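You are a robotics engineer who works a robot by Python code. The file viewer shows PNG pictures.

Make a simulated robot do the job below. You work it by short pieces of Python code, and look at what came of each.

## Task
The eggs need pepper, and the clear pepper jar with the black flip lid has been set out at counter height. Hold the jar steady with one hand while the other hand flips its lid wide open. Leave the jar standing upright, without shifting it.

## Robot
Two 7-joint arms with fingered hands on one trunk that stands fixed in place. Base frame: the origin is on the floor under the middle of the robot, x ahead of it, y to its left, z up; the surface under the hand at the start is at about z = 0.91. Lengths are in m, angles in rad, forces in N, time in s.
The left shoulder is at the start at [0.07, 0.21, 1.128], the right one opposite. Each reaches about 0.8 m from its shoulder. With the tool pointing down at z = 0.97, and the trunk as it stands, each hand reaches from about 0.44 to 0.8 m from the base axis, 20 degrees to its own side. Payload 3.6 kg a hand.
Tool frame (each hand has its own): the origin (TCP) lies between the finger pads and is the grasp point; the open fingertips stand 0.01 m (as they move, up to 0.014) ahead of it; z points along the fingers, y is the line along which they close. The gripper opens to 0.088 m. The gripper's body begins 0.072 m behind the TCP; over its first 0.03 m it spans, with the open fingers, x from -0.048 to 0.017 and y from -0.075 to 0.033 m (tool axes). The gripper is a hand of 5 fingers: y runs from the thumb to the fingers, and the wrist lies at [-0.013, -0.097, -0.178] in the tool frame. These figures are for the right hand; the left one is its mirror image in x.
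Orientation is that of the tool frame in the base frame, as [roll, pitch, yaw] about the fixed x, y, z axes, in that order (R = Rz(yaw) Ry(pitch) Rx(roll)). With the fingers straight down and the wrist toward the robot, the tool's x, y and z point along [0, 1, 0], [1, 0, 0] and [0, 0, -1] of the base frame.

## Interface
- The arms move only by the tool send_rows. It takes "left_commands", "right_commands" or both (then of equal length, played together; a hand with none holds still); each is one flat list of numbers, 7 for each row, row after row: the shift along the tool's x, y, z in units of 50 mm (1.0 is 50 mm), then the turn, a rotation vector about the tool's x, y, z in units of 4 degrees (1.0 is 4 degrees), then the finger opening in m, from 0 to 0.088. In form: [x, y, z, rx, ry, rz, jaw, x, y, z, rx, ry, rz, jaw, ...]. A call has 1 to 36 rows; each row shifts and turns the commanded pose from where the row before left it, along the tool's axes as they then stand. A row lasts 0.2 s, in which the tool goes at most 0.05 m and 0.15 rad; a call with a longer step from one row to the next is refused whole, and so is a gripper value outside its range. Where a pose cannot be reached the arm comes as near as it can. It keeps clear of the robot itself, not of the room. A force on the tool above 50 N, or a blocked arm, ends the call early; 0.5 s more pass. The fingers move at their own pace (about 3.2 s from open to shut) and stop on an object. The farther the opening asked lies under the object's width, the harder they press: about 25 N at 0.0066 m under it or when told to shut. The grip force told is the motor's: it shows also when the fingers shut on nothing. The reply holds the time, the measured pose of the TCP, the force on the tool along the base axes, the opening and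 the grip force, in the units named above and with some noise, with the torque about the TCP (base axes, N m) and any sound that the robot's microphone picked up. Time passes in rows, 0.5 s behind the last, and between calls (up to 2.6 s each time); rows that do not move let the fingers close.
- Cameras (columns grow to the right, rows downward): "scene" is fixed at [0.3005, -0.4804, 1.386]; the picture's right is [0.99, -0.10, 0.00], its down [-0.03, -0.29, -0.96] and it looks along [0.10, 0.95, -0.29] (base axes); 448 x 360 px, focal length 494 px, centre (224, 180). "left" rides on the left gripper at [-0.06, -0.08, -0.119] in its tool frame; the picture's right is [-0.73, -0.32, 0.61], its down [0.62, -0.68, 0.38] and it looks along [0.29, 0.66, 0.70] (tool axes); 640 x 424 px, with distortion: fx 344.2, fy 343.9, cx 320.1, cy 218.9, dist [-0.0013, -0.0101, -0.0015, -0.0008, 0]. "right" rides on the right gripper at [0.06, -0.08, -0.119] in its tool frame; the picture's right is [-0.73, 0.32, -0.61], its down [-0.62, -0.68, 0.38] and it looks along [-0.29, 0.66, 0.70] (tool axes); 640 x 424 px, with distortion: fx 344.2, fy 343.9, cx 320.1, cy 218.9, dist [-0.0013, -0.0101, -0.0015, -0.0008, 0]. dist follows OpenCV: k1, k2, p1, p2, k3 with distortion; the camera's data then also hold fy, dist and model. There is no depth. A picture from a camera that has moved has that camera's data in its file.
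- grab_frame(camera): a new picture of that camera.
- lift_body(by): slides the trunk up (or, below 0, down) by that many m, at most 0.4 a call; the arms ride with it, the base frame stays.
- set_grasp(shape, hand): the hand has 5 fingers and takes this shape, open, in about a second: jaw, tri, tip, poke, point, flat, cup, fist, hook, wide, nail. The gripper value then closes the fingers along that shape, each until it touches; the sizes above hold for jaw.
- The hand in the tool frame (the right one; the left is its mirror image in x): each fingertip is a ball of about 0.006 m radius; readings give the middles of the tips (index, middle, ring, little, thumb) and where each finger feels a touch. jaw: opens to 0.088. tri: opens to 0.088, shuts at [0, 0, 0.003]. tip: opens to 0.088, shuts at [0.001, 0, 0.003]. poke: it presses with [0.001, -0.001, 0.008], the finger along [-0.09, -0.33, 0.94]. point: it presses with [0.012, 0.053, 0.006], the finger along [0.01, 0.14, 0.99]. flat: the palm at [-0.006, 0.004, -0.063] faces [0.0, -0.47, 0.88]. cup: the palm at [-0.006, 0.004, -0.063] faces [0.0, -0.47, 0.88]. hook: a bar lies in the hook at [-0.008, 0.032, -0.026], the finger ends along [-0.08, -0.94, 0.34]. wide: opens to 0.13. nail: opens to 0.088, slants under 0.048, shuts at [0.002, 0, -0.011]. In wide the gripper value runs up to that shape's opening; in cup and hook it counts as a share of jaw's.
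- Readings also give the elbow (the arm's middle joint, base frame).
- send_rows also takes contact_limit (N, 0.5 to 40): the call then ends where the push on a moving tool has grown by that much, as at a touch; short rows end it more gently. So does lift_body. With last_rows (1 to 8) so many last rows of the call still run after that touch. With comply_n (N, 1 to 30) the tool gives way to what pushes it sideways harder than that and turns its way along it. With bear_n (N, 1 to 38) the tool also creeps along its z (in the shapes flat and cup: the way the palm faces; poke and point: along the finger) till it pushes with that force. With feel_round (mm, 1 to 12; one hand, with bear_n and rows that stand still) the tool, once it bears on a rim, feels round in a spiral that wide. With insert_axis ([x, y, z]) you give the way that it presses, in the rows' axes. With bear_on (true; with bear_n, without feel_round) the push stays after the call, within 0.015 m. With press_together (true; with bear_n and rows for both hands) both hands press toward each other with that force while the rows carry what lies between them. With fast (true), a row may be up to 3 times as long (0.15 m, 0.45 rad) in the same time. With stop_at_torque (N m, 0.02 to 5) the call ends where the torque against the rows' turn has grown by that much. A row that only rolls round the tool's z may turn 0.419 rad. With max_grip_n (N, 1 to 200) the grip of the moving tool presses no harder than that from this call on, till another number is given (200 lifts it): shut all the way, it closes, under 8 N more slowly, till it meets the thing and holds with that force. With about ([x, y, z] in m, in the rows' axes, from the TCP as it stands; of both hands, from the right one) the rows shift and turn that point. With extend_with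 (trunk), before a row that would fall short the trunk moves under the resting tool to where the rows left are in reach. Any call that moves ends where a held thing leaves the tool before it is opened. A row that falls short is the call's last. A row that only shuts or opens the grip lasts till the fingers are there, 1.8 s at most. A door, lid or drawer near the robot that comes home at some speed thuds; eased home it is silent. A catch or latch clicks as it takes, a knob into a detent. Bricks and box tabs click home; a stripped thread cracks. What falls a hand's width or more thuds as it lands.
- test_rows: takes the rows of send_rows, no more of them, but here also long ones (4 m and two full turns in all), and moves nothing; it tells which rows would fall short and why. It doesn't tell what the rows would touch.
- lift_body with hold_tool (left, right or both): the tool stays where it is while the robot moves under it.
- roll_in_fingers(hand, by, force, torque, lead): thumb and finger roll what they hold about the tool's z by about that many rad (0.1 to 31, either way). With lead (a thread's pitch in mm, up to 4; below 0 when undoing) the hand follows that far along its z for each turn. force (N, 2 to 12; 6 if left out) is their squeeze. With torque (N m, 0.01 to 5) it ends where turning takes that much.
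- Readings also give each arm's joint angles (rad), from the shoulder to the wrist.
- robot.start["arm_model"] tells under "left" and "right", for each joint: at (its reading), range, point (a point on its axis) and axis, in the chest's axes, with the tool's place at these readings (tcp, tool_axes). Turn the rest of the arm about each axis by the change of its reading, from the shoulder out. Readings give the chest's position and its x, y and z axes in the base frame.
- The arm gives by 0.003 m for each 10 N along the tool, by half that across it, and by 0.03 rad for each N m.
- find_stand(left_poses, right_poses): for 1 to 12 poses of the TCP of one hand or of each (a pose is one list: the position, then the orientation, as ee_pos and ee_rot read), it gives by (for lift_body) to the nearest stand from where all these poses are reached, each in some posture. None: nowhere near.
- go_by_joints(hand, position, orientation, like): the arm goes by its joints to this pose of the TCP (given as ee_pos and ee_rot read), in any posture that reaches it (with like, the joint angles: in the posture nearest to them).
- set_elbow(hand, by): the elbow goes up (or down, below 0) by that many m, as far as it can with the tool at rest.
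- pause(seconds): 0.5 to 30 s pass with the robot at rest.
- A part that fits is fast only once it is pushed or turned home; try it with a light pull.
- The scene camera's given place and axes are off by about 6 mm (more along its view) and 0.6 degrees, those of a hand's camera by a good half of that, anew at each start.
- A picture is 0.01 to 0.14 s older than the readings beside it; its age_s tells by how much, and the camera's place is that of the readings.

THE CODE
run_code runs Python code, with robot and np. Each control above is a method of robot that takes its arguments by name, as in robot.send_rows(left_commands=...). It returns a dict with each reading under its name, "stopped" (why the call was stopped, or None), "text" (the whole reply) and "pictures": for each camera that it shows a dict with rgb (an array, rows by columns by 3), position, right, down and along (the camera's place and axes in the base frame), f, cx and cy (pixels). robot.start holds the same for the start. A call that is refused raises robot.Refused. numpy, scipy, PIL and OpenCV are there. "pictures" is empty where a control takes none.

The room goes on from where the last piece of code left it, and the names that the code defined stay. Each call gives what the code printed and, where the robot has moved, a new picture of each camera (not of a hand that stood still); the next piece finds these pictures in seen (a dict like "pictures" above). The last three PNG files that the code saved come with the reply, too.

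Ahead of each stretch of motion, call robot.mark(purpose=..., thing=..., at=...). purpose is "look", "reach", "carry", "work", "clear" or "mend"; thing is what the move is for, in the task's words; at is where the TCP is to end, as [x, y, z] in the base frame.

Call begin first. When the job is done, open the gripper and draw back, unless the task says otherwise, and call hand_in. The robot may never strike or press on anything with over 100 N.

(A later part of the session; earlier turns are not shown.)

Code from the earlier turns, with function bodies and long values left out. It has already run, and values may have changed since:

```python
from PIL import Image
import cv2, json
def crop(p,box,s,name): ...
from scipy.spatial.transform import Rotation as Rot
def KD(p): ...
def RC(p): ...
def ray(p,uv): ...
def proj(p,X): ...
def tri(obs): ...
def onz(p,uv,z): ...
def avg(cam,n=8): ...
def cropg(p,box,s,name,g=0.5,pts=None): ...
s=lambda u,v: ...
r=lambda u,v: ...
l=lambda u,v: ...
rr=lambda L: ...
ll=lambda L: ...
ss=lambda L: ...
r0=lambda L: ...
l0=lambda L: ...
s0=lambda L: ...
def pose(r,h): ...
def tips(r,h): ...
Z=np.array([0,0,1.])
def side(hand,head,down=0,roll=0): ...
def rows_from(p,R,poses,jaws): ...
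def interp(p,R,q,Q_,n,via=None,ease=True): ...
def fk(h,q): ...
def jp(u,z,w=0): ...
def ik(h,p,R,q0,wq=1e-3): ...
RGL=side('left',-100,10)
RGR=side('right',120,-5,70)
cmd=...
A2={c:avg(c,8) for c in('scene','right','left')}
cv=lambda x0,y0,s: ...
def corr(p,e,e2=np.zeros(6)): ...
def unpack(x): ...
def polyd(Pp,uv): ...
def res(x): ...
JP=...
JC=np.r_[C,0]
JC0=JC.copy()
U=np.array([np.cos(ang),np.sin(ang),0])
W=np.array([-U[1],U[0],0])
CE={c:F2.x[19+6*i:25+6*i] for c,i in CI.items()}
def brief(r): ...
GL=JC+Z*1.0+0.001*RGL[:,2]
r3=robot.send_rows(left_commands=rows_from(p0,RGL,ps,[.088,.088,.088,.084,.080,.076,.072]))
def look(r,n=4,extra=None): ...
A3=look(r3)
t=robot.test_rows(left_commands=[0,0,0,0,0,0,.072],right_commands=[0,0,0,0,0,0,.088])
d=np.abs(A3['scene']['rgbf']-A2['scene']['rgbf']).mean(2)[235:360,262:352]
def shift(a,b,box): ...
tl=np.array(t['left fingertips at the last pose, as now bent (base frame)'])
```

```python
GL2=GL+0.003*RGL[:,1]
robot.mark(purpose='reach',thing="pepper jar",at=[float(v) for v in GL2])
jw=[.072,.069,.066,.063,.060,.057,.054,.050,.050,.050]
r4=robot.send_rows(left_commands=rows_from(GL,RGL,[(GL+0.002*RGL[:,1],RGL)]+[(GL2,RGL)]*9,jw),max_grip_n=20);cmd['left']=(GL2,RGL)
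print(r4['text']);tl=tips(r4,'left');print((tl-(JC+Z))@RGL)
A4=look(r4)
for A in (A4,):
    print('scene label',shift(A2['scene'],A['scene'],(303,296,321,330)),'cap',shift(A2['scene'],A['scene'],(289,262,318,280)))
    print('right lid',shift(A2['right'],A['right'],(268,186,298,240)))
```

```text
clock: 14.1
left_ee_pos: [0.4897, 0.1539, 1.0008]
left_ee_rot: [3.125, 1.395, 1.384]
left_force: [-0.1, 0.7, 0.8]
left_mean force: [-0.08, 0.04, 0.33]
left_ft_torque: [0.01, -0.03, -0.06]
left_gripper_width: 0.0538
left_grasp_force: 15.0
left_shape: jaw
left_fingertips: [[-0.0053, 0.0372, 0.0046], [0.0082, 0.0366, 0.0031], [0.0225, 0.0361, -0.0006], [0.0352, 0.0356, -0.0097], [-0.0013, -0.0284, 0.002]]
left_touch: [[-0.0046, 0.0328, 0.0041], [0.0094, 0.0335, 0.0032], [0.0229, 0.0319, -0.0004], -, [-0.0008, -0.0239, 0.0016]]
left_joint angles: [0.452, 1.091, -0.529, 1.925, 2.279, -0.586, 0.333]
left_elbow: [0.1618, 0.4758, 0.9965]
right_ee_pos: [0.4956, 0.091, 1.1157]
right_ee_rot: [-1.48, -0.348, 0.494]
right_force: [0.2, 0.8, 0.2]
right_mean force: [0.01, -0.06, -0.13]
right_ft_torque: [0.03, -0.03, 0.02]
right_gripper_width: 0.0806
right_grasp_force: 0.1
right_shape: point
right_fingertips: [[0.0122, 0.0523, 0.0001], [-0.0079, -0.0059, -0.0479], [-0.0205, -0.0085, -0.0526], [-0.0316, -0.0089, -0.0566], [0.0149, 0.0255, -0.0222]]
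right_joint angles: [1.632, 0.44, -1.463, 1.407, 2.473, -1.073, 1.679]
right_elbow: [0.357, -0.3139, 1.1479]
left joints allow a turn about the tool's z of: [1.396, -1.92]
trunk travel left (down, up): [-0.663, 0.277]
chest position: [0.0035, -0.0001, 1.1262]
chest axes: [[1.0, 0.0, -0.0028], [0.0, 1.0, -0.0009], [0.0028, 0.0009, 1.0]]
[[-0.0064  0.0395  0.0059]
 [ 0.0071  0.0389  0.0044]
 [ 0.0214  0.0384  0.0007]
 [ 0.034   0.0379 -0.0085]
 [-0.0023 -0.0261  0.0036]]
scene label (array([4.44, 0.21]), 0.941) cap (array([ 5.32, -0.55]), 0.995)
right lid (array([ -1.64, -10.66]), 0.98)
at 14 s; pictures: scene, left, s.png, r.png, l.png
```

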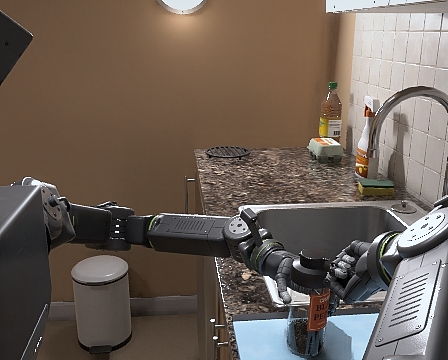

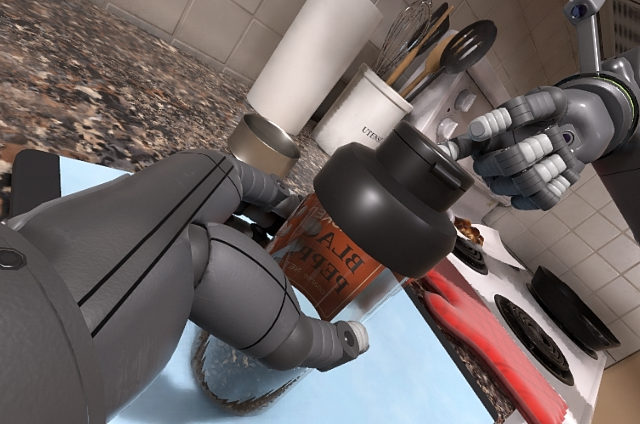

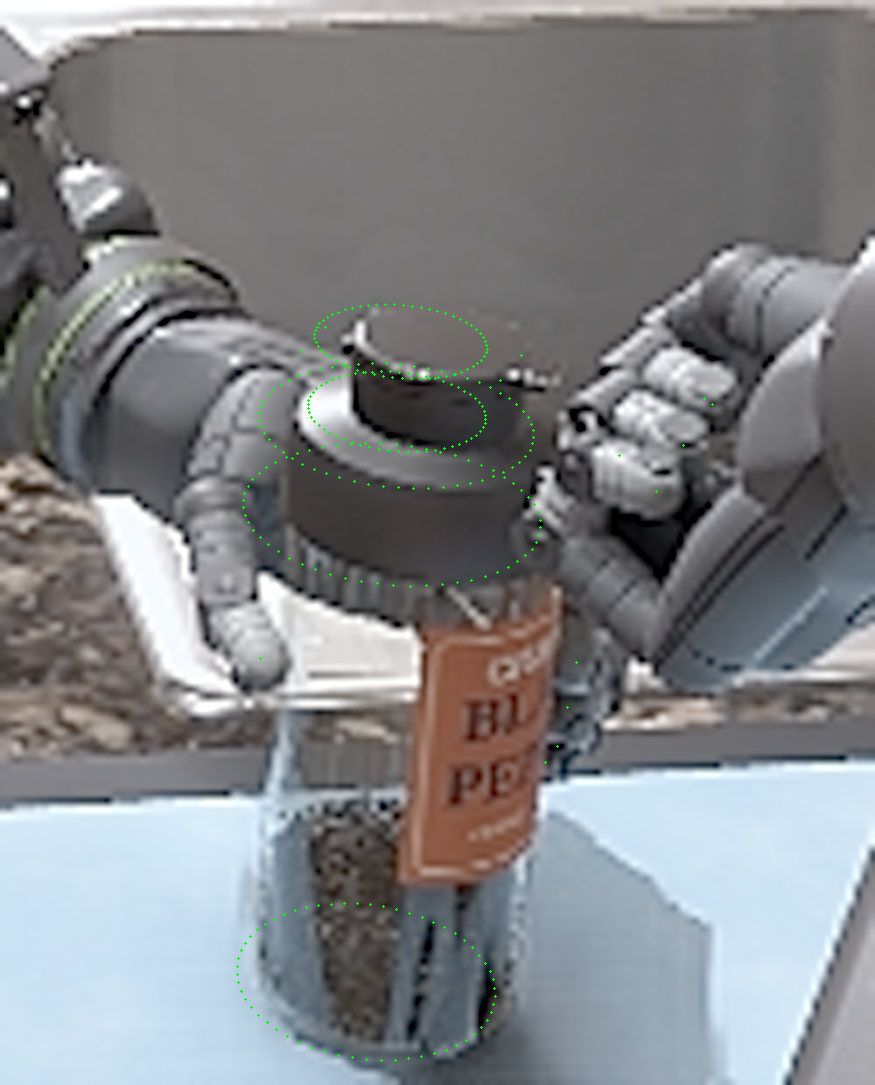

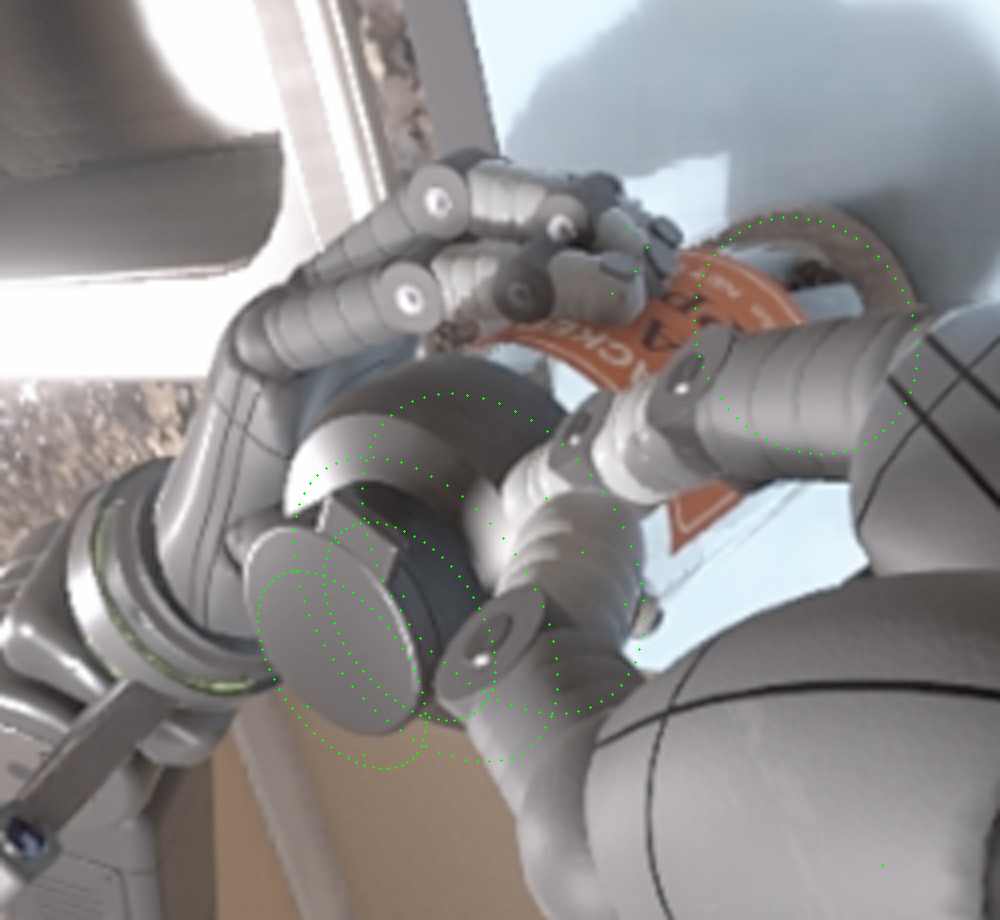

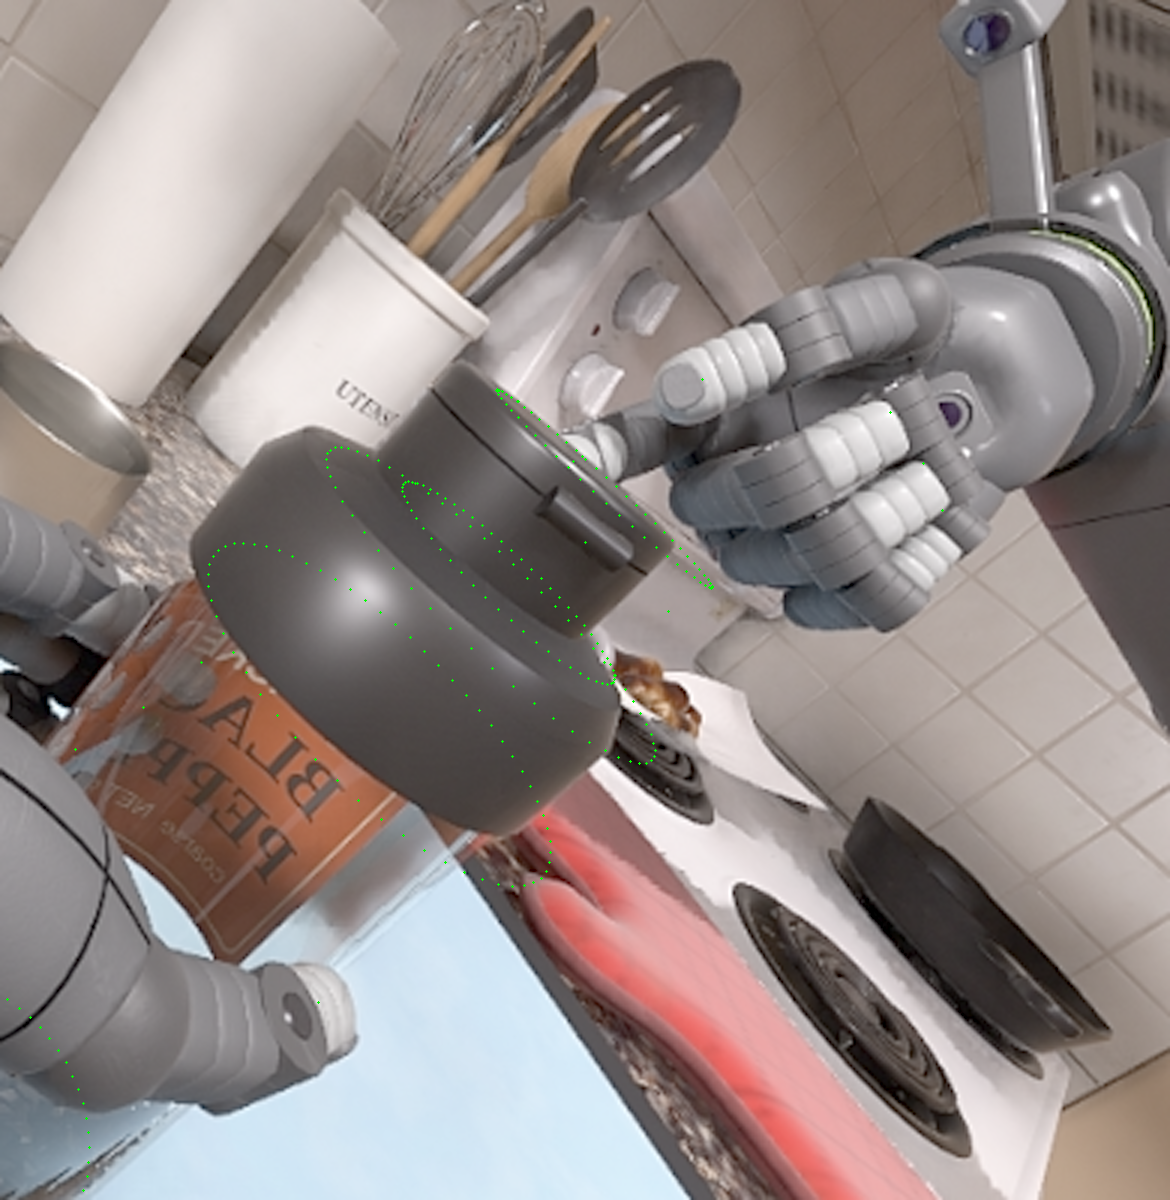

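```python
GL3=GL2+np.array([-.0066,.0016,-.0007]);RGL3=Rot.from_rotvec([0,-np.radians(1.2),0]).as_matrix()@RGL
robot.mark(purpose='mend',thing="pepper jar",at=[float(v) for v in GL3])
r5=robot.send_rows(left_commands=rows_from(GL2,RGL,interp(GL2,RGL,GL3,RGL3,4),.046),max_grip_n=22);cmd['left']=(GL3,RGL3)
brief(r5);tl=tips(r5,'left');print((tl-(JC+Z))@RGL)
A5=look(r5)
for A in (A5,):
    print('scene label',shift(A2['scene'],A['scene'],(303,296,321,330)),'cap',shift(A2['scene'],A['scene'],(289,262,318,280)))
    print('right lid',shift(A2['right'],A['right'],(268,186,298,240)),'base',shift(A2['right'],A['right'],(378,123,412,145)))
```

```text
stopped None 15.5
left [0.4829, 0.1569, 0.9994] F [0.9, -0.4, 2.9] T [-0.03, -0.1, -0.02] w 0.0519 g 20.4
right [0.4956, 0.0909, 1.1157] F [0.4, 0.0, 1.0] T [0.01, 0.0, 0.01] w 0.0806 g 0.2
left_touch: [[-0.0052, 0.0334, 0.0038], [0.0091, 0.0329, 0.0026], [0.0231, 0.0319, 0.0], -, [0.0007, -0.024, 0.0029]]
[[-0.0053  0.0327  0.0043]
 [ 0.0081  0.0318  0.0028]
 [ 0.0224  0.0316 -0.0009]
 [ 0.0356  0.0299 -0.0104]
 [ 0.0008 -0.0327  0.0026]]
scene label (array([-0.1 , -0.07]), 0.97) cap (array([-0.41, -0.19]), 0.998)
right lid (array([-0.56, -0.14]), 0.999) base (array([-0.53,  0.5 ]), 0.965)
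at 16 s; pictures: scene, left, s.png, r.png, l.png
```

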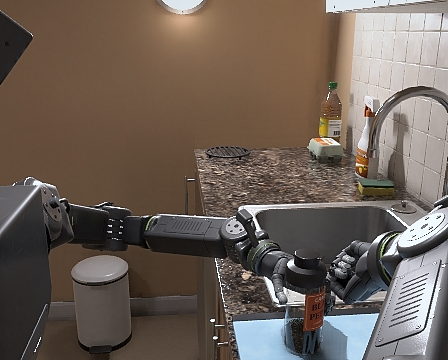

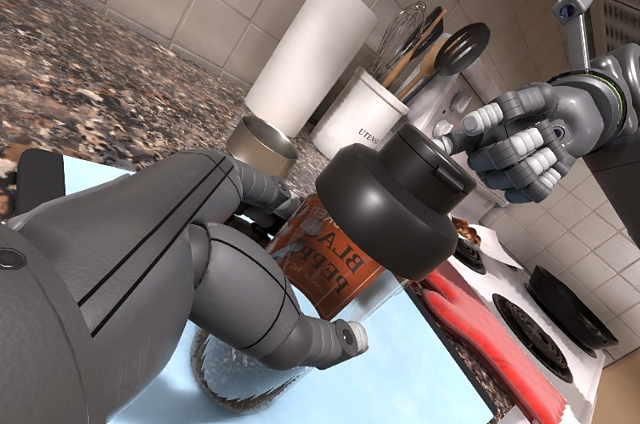

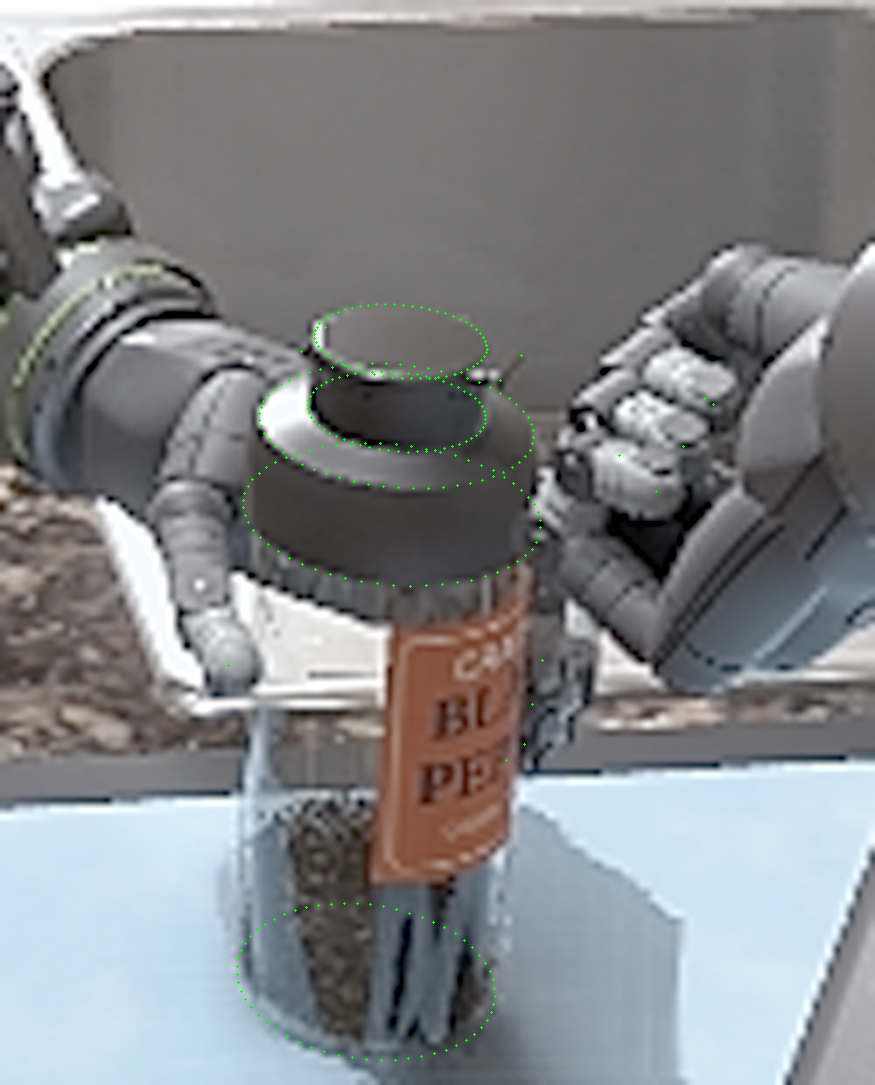

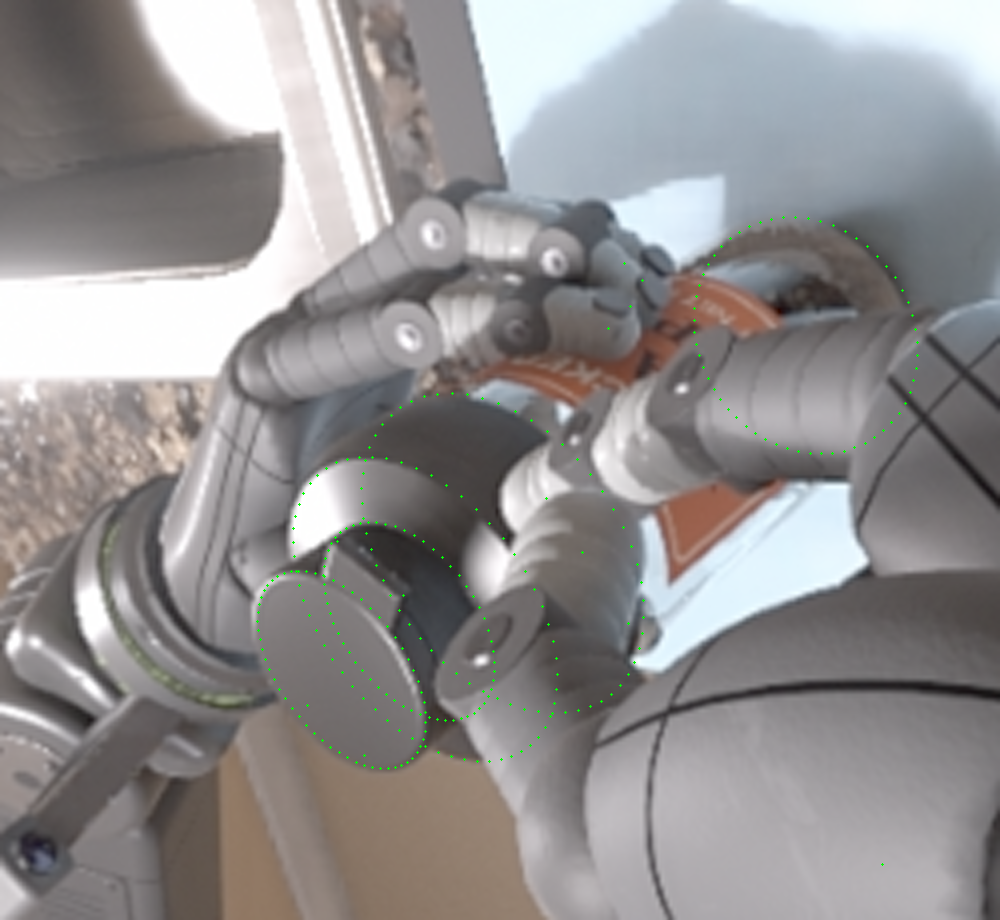

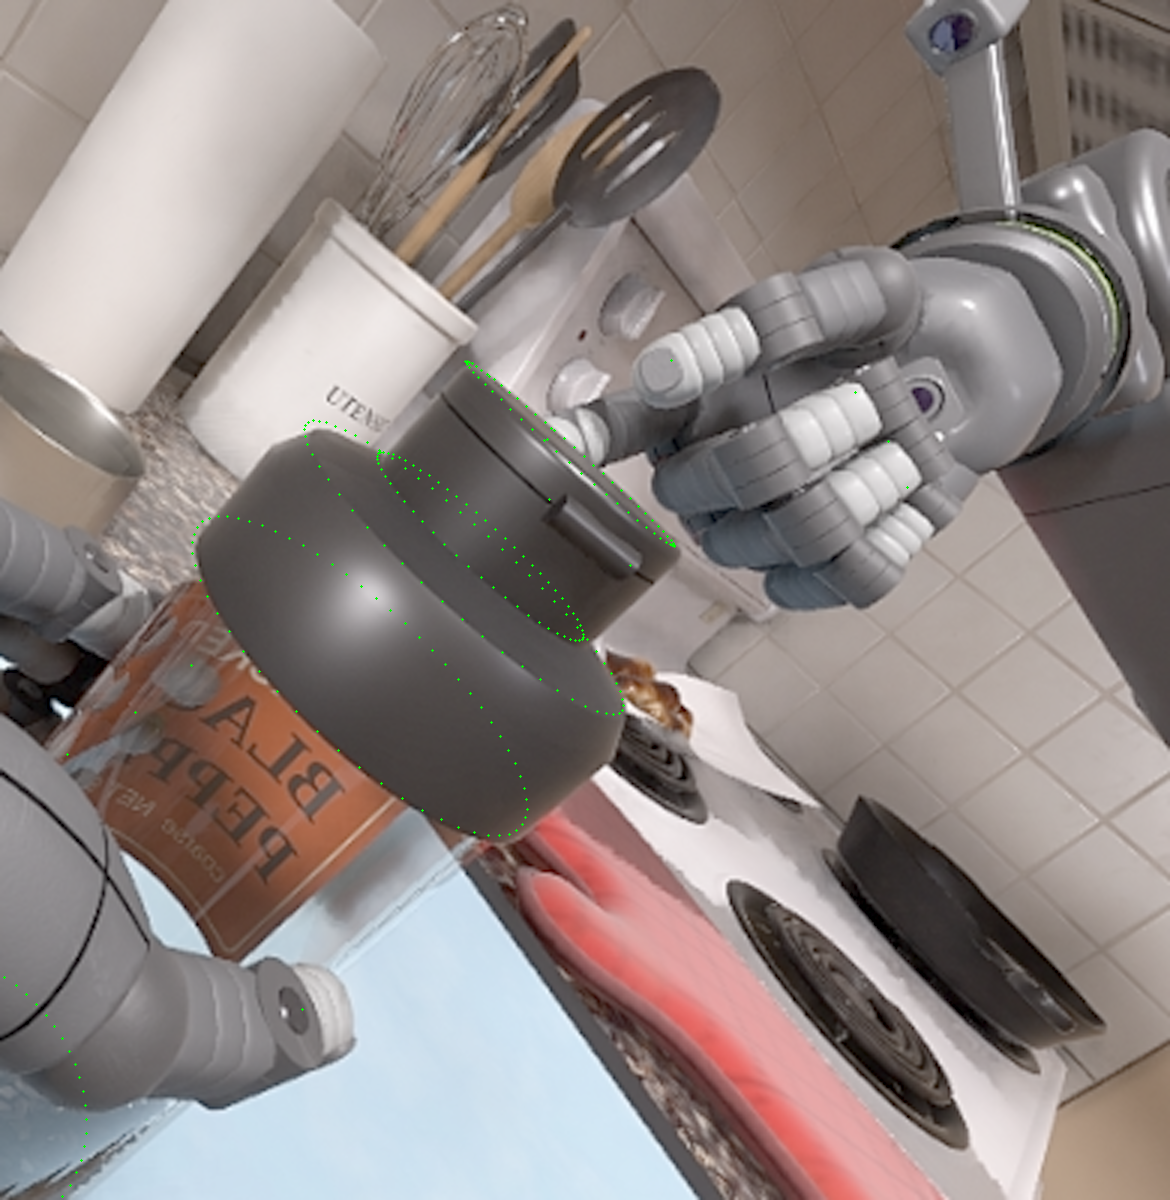

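```python
ex=np.array([jp(.0238,z_,w_) for z_ in(1.0742,1.0712) for w_ in(-.0065,.0065)])
cropg(A5['right'],(248,185,313,250),16,'r.png',g=.5,pts=ex)
cropg(A5['scene'],(290,243,335,278),24,'s.png',g=.5,pts=ex)
print(tips(r5,'right')[0], (tips(r5,'right')[0]-JC)@np.c_[U,W,Z])
```

```text
[0.519  0.1091 1.0709] [ 0.0526 -0.02    1.0709]
at 16 s; pictures: r.png, s.png
```

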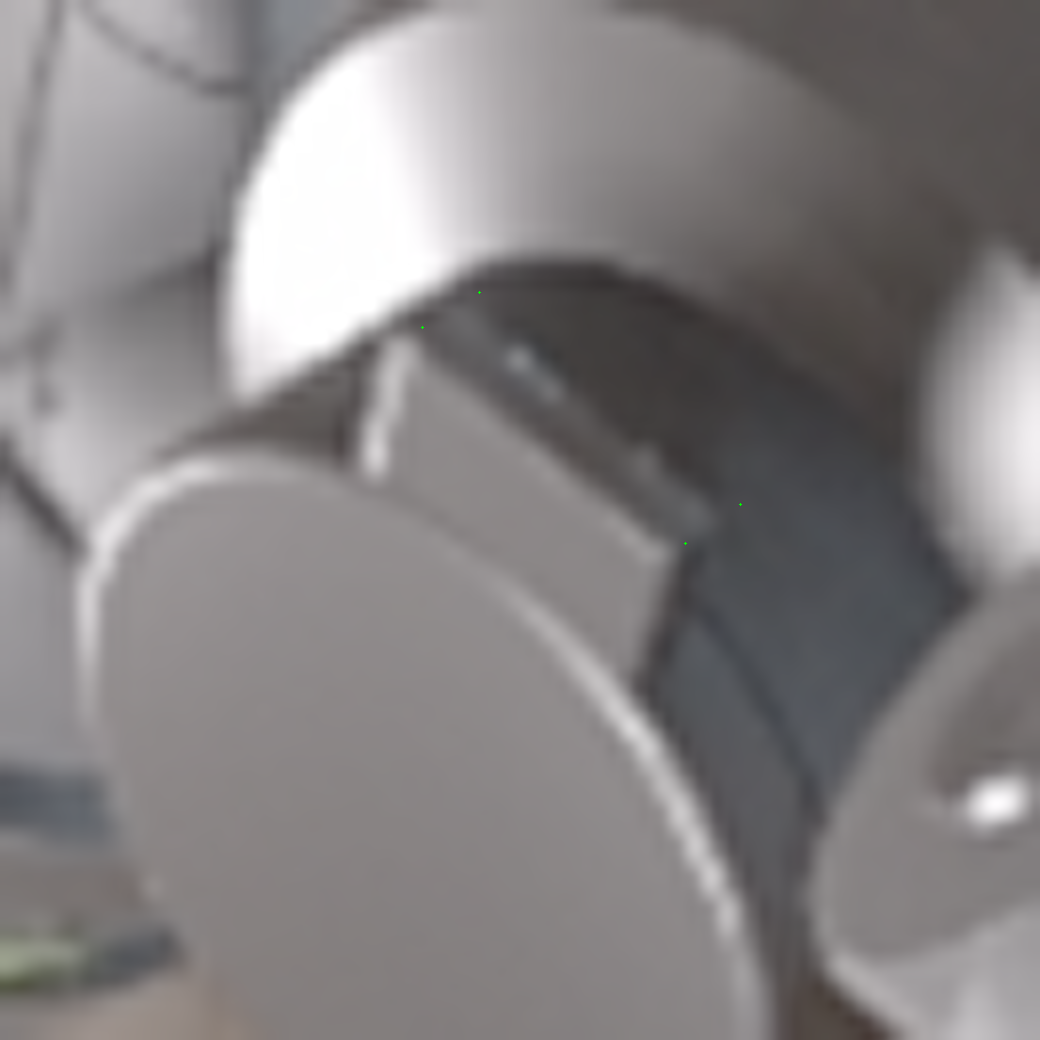

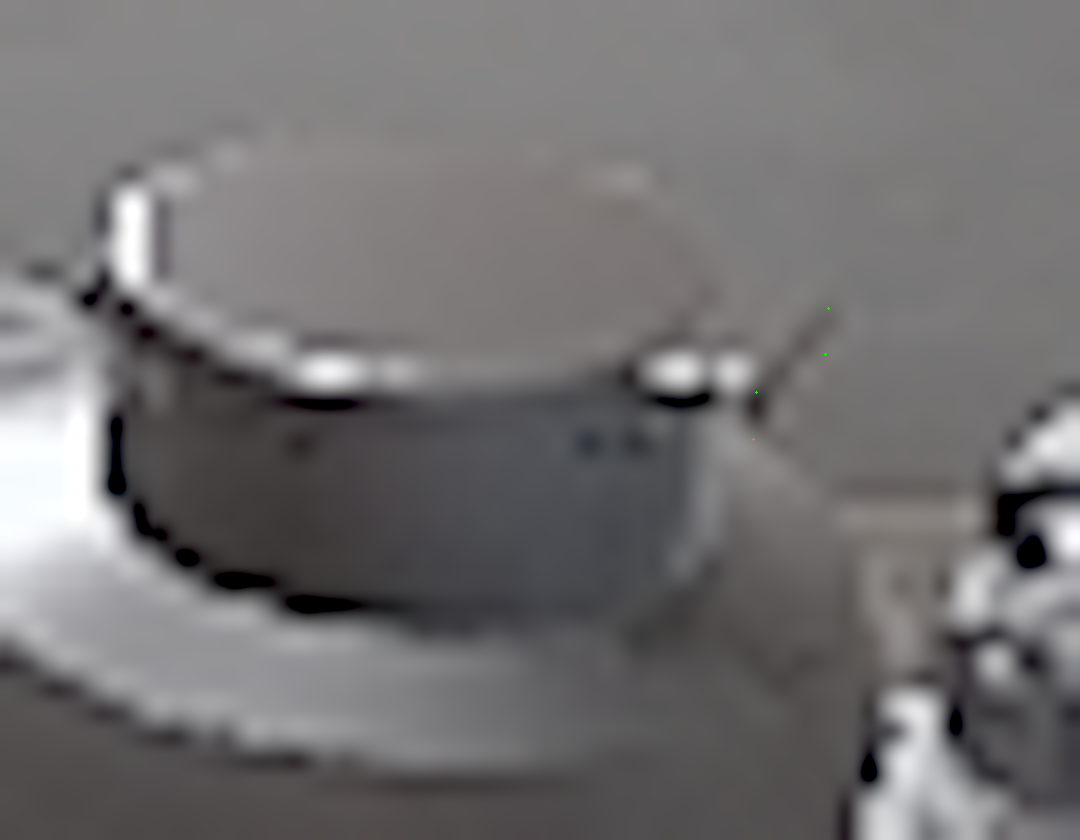

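```python
JC=JC0+np.array([-.0003,.0004,0]);B=np.c_[U,W,Z]
def tipj(r): return (tips(r,'right')[0]-JC)@B
def rmove(ds,**k):
    p,R=cmd['right'];ps=[(p+B@np.array(d),R) for d in ds]
    r=robot.send_rows(right_commands=rows_from(p,R,ps,.088),**k);cmd['right']=ps[-1];brief(r);print('tip',tipj(r),r['right_fingertips'][0]);return r
d=np.array([.035,-.001,1.0645])-tipj(r5)
robot.mark(purpose='reach',thing="pepper jar's black flip lid",at=[float(v) for v in np.array(r5['right_ee_pos'])+B@(d+[-.012,0,0])])
r6=rmove([d*np.array([a,b,b]) for a,b in((.12,.2),(.35,.5),(.62,.8),(.86,.96),(1,1))])
def look2(r,n=4,extra=None):
    A={c:corr(avg(c,n),CE[c]) for c in('scene','right','left')}
    X=np.vstack([tips(r,'right')[:1],ex]+([extra] if extra is not None else []))
    cropg(A['scene'],(265,215,355,295),12,'s.png',g=.55,pts=X)
    cropg(A['right'],(240,120,400,270),6,'r.png',g=.55,pts=X)
    cropg(A['left'],(330,0,640,290),3,'l.png',g=.6,pts=X)
    return A
A6=look2(r6,extra=JP[:240])
```

```text
stopped None 17.1
left [0.4828, 0.157, 0.9993] F [-0.9, -0.2, 1.7] T [-0.02, -0.07, 0.02] w 0.0509 g 20.3
right [0.4914, 0.1146, 1.1111] F [-0.2, 0.0, 0.2] T [0.01, -0.01, 0.0] w 0.0806 g 0.0
left_touch: [[-0.0042, 0.0337, 0.0044], [0.0088, 0.0326, 0.0024], [0.0232, 0.0321, 0.0005], -, [-0.0003, -0.024, 0.0036]]
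tip [ 0.036  -0.0033  1.0663] [0.0122, 0.0523, 0.0001]
at 17 s; pictures: scene, right, s.png, r.png, l.png
```

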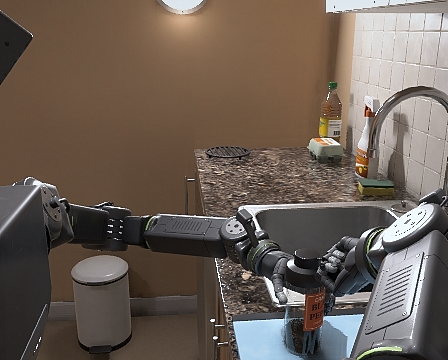

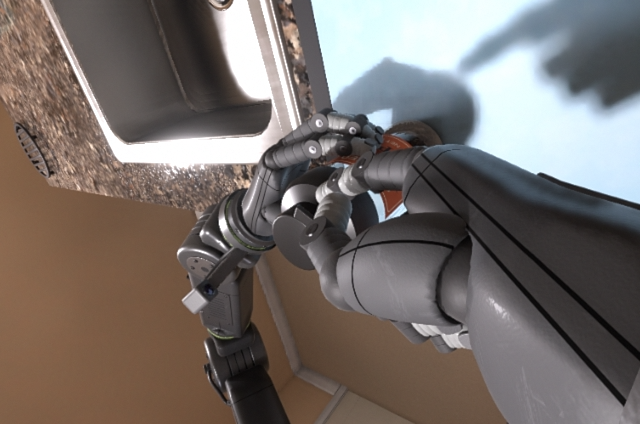

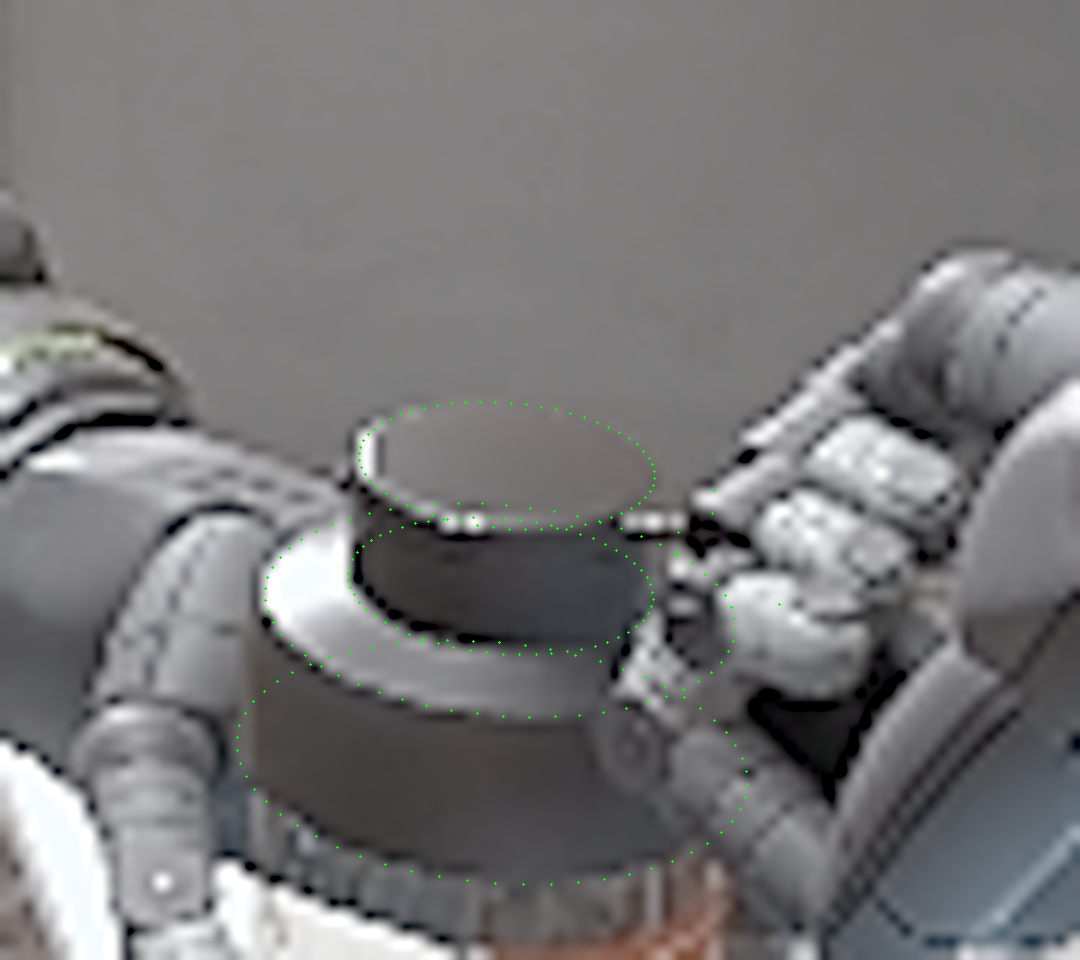

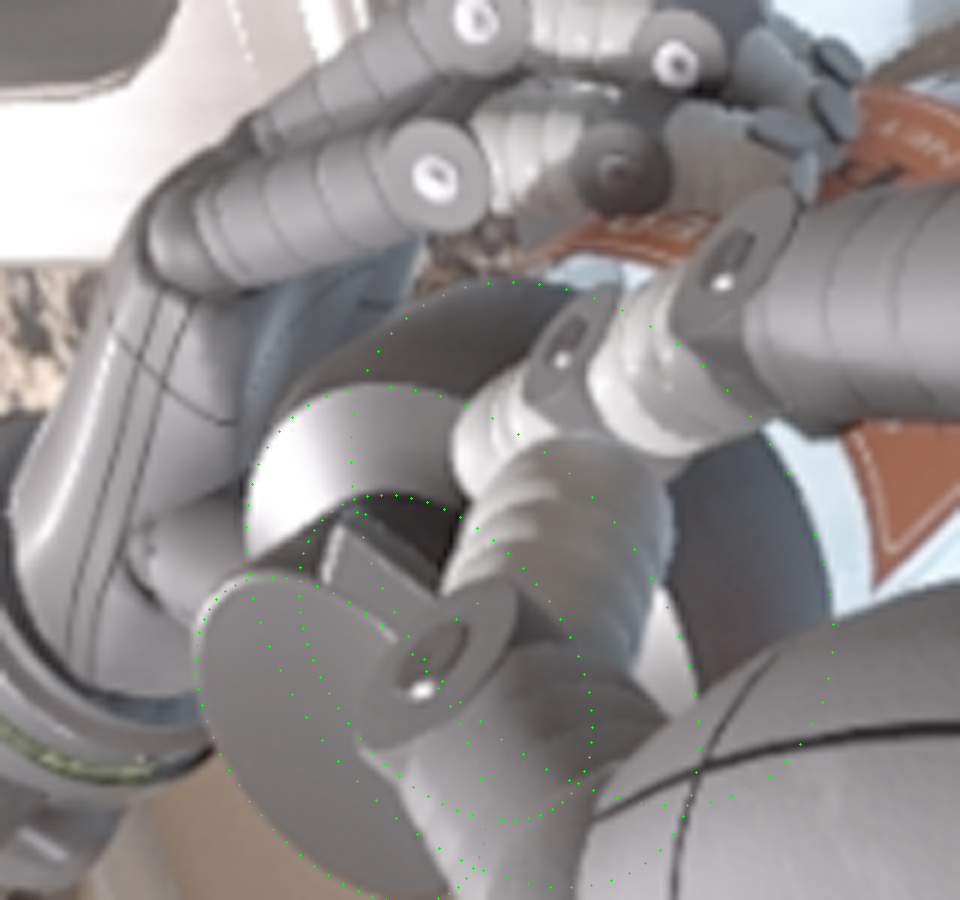

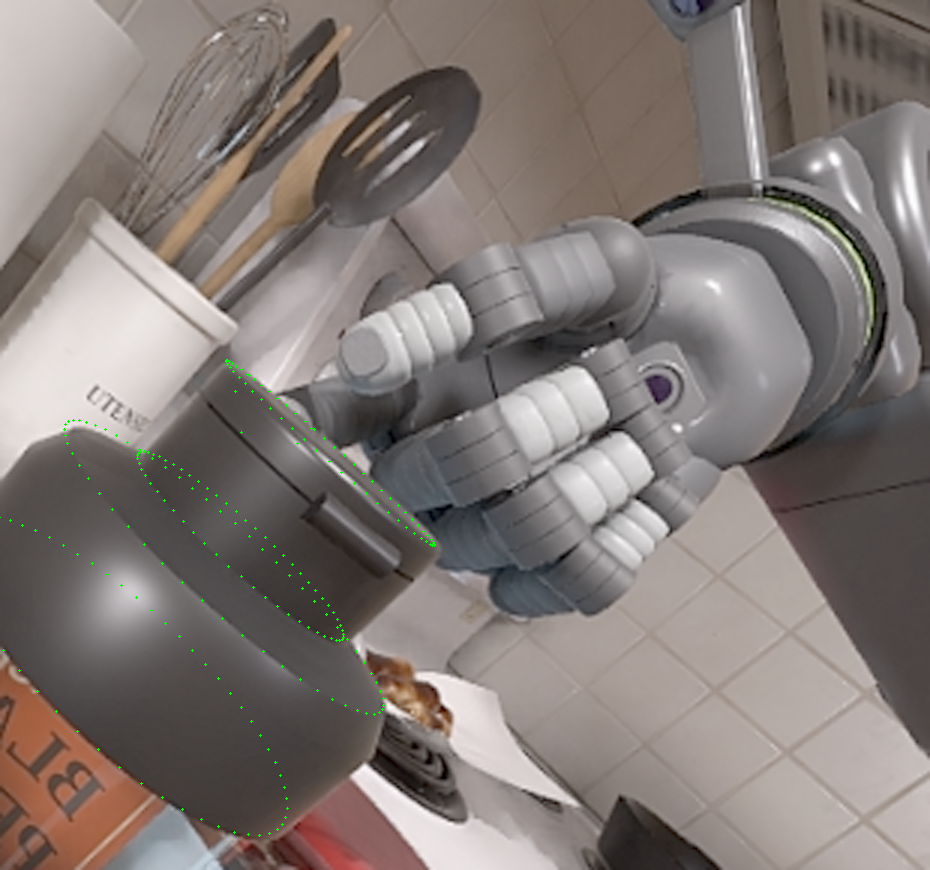

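```python
p_,R_=pose(r5,'right');c_=A2['right'];CT=(R_.T@(c_['position']-p_),R_.T@RC(c_).T)
def settled():
    c=avg('right',4);M=RC(c).T@np.linalg.inv(CT[1]);u_,_,vt=np.linalg.svd(M);R=u_@vt;p=c['position']-R@CT[0]
    return (p+R@np.array([.0122,.0523,.0001])-JC)@B
s6=settled();print(s6)
d=np.array([.0215,0,1.064])-s6
r7=rmove([d*np.array([a,b,b]) for a,b in((.2,.7),(.4,1),(.6,1),(.75,1),(.85,1),(.93,1),(1,1))],contact_limit=3)
print(settled())
A7=look2(r7,extra=JP[:240])
```

```text
[ 0.0361 -0.0024  1.0651]
stopped None 19.0
left [0.4827, 0.157, 0.9994] F [-1.1, -0.1, 3.1] T [-0.01, -0.13, 0.0] w 0.0506 g 17.6
right [0.4813, 0.1274, 1.1097] F [0.7, -0.8, -0.3] T [0.02, -0.04, -0.01] w 0.0806 g 0.1
left_touch: [[-0.0047, 0.0322, 0.0039], [0.01, 0.0328, 0.0032], [0.0227, 0.0321, 0.0002], -, [-0.0003, -0.0235, 0.0026]]
right_touch: [[0.0085, 0.0582, 0.004], -, -, -, -]
tip [0.0203 0.0013 1.0649] [0.0122, 0.0523, 0.0001]
[0.0212 0.0014 1.0632]
at 19 s; pictures: scene, right, s.png, r.png, l.png
```

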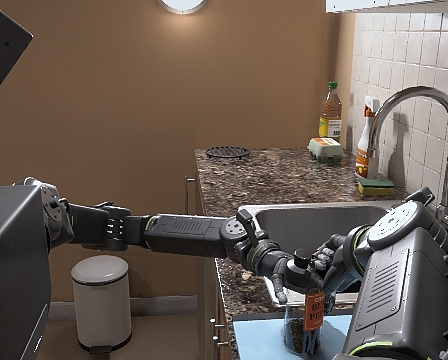

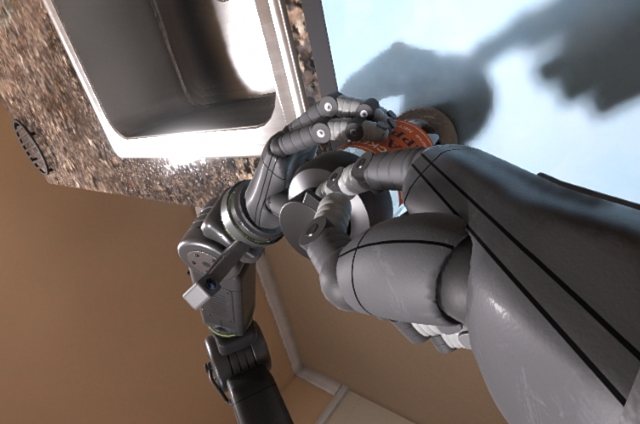

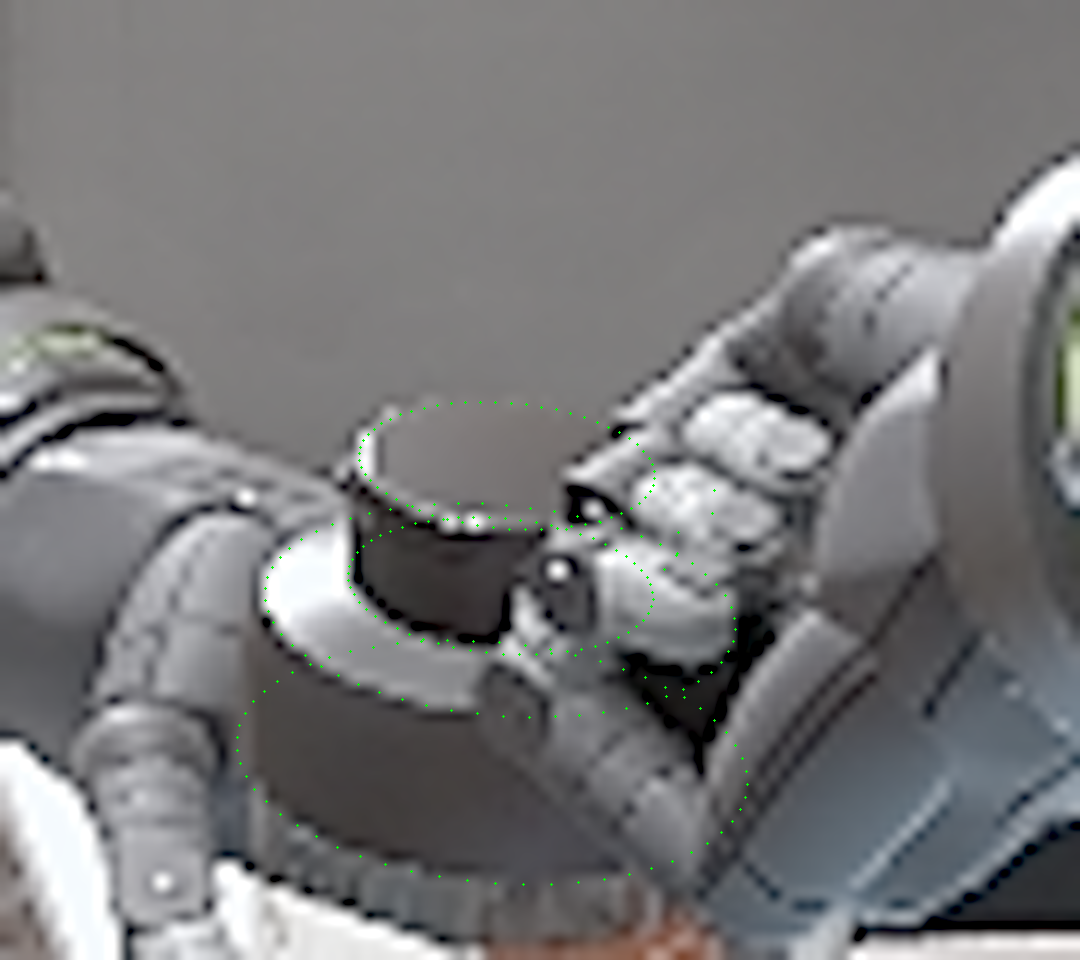

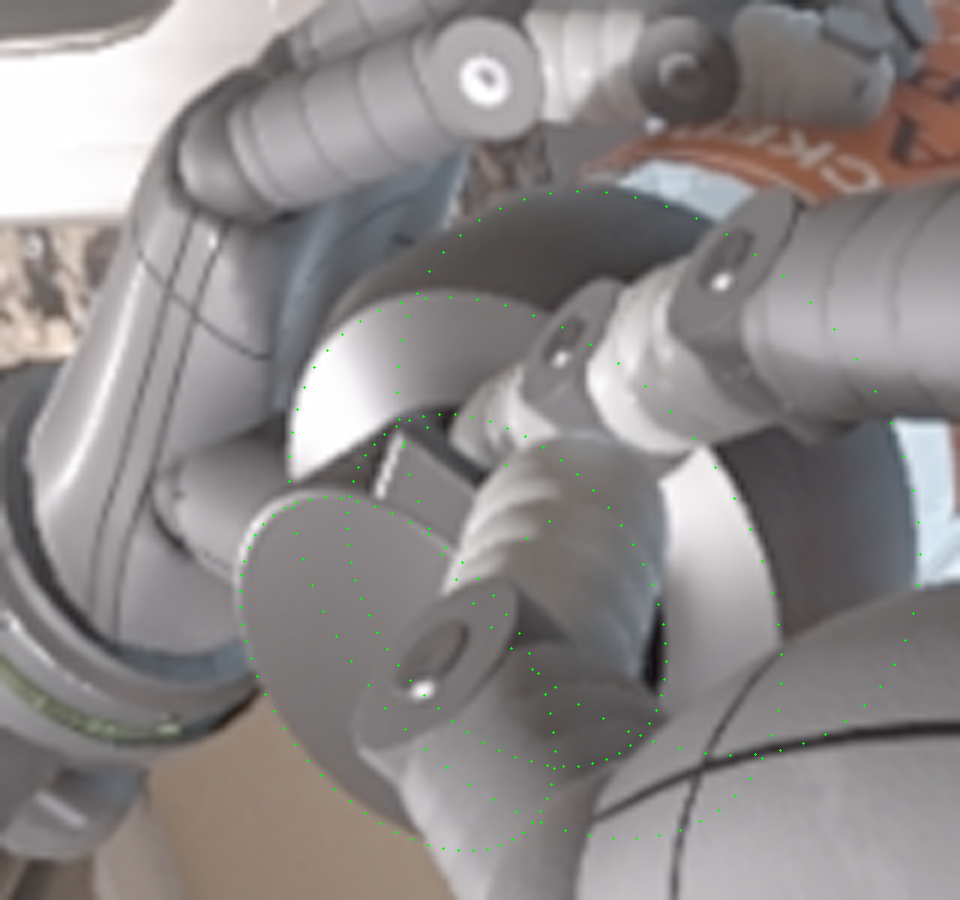

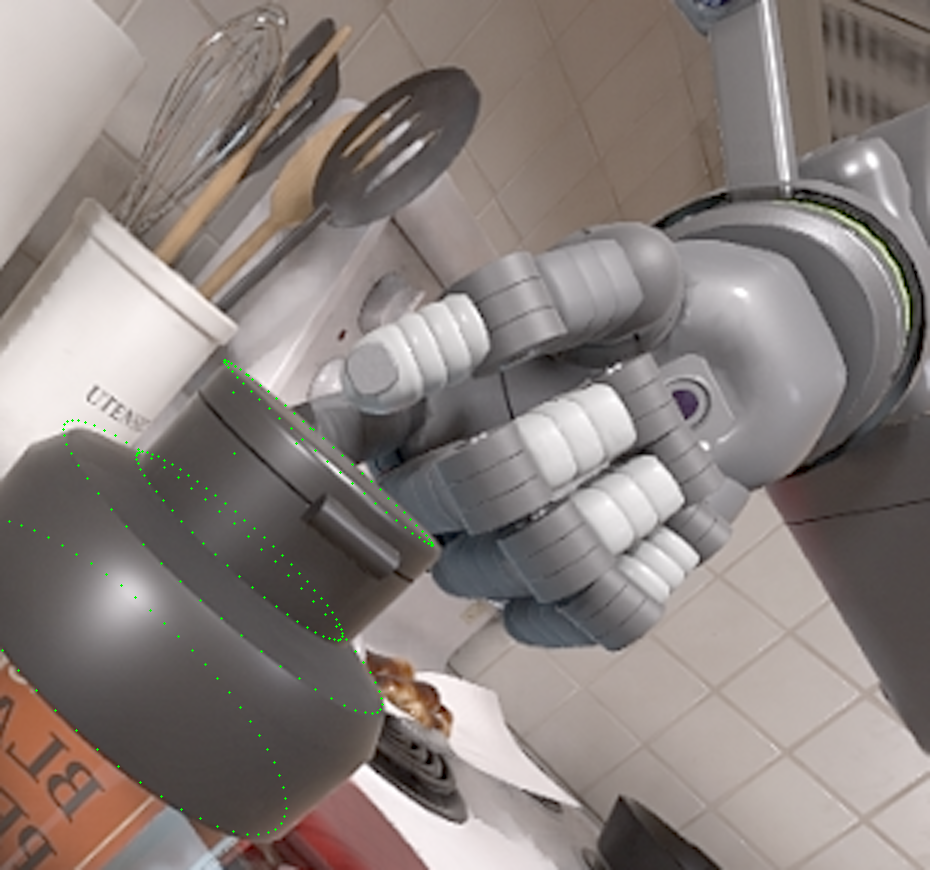

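```python
s7=np.array([.021,.0014,1.064]);base7=cmd['right'][0].copy()
def rto(L,**k):
    cur=s7+(cmd['right'][0]-base7)@B
    return rmove([np.array(x)-cur for x in L],**k)
def tcp_for(x): return [float(v) for v in JC+B@np.array(x)-RGR@np.array([.0122,.0523,0])]
robot.mark(purpose='work',thing="pepper jar's black flip lid",at=tcp_for([-.035,0,1.10]))
r8=rto([(.0212,.001,1.0665),(.0212,.0005,1.069),(.0212,0,1.0715),(.0212,0,1.074),(.0212,0,1.0765),(.021,0,1.079),(.020,0,1.082),(.018,0,1.085)],contact_limit=25)
print(settled())
A8=look2(r8,extra=JP[60:240])
```

```text
stopped None 21.2
left [0.4829, 0.157, 0.9993] F [-0.6, 0.3, 2.4] T [0.04, -0.11, 0.04] w 0.0508 g 18.1
right [0.4776, 0.1275, 1.1286] F [-0.5, -0.5, 0.1] T [-0.01, -0.01, 0.01] w 0.0806 g 0.0
left_touch: [[-0.0052, 0.0331, 0.0042], [0.009, 0.0324, 0.0027], [0.0229, 0.0313, 0.0006], -, [-0.0001, -0.0241, 0.0027]]
tip [ 0.0171 -0.0008  1.0836] [0.012, 0.0525, 0.0002]
[ 0.0184 -0.0009  1.0835]
at 21 s; pictures: scene, right, s.png, r.png, l.png
```

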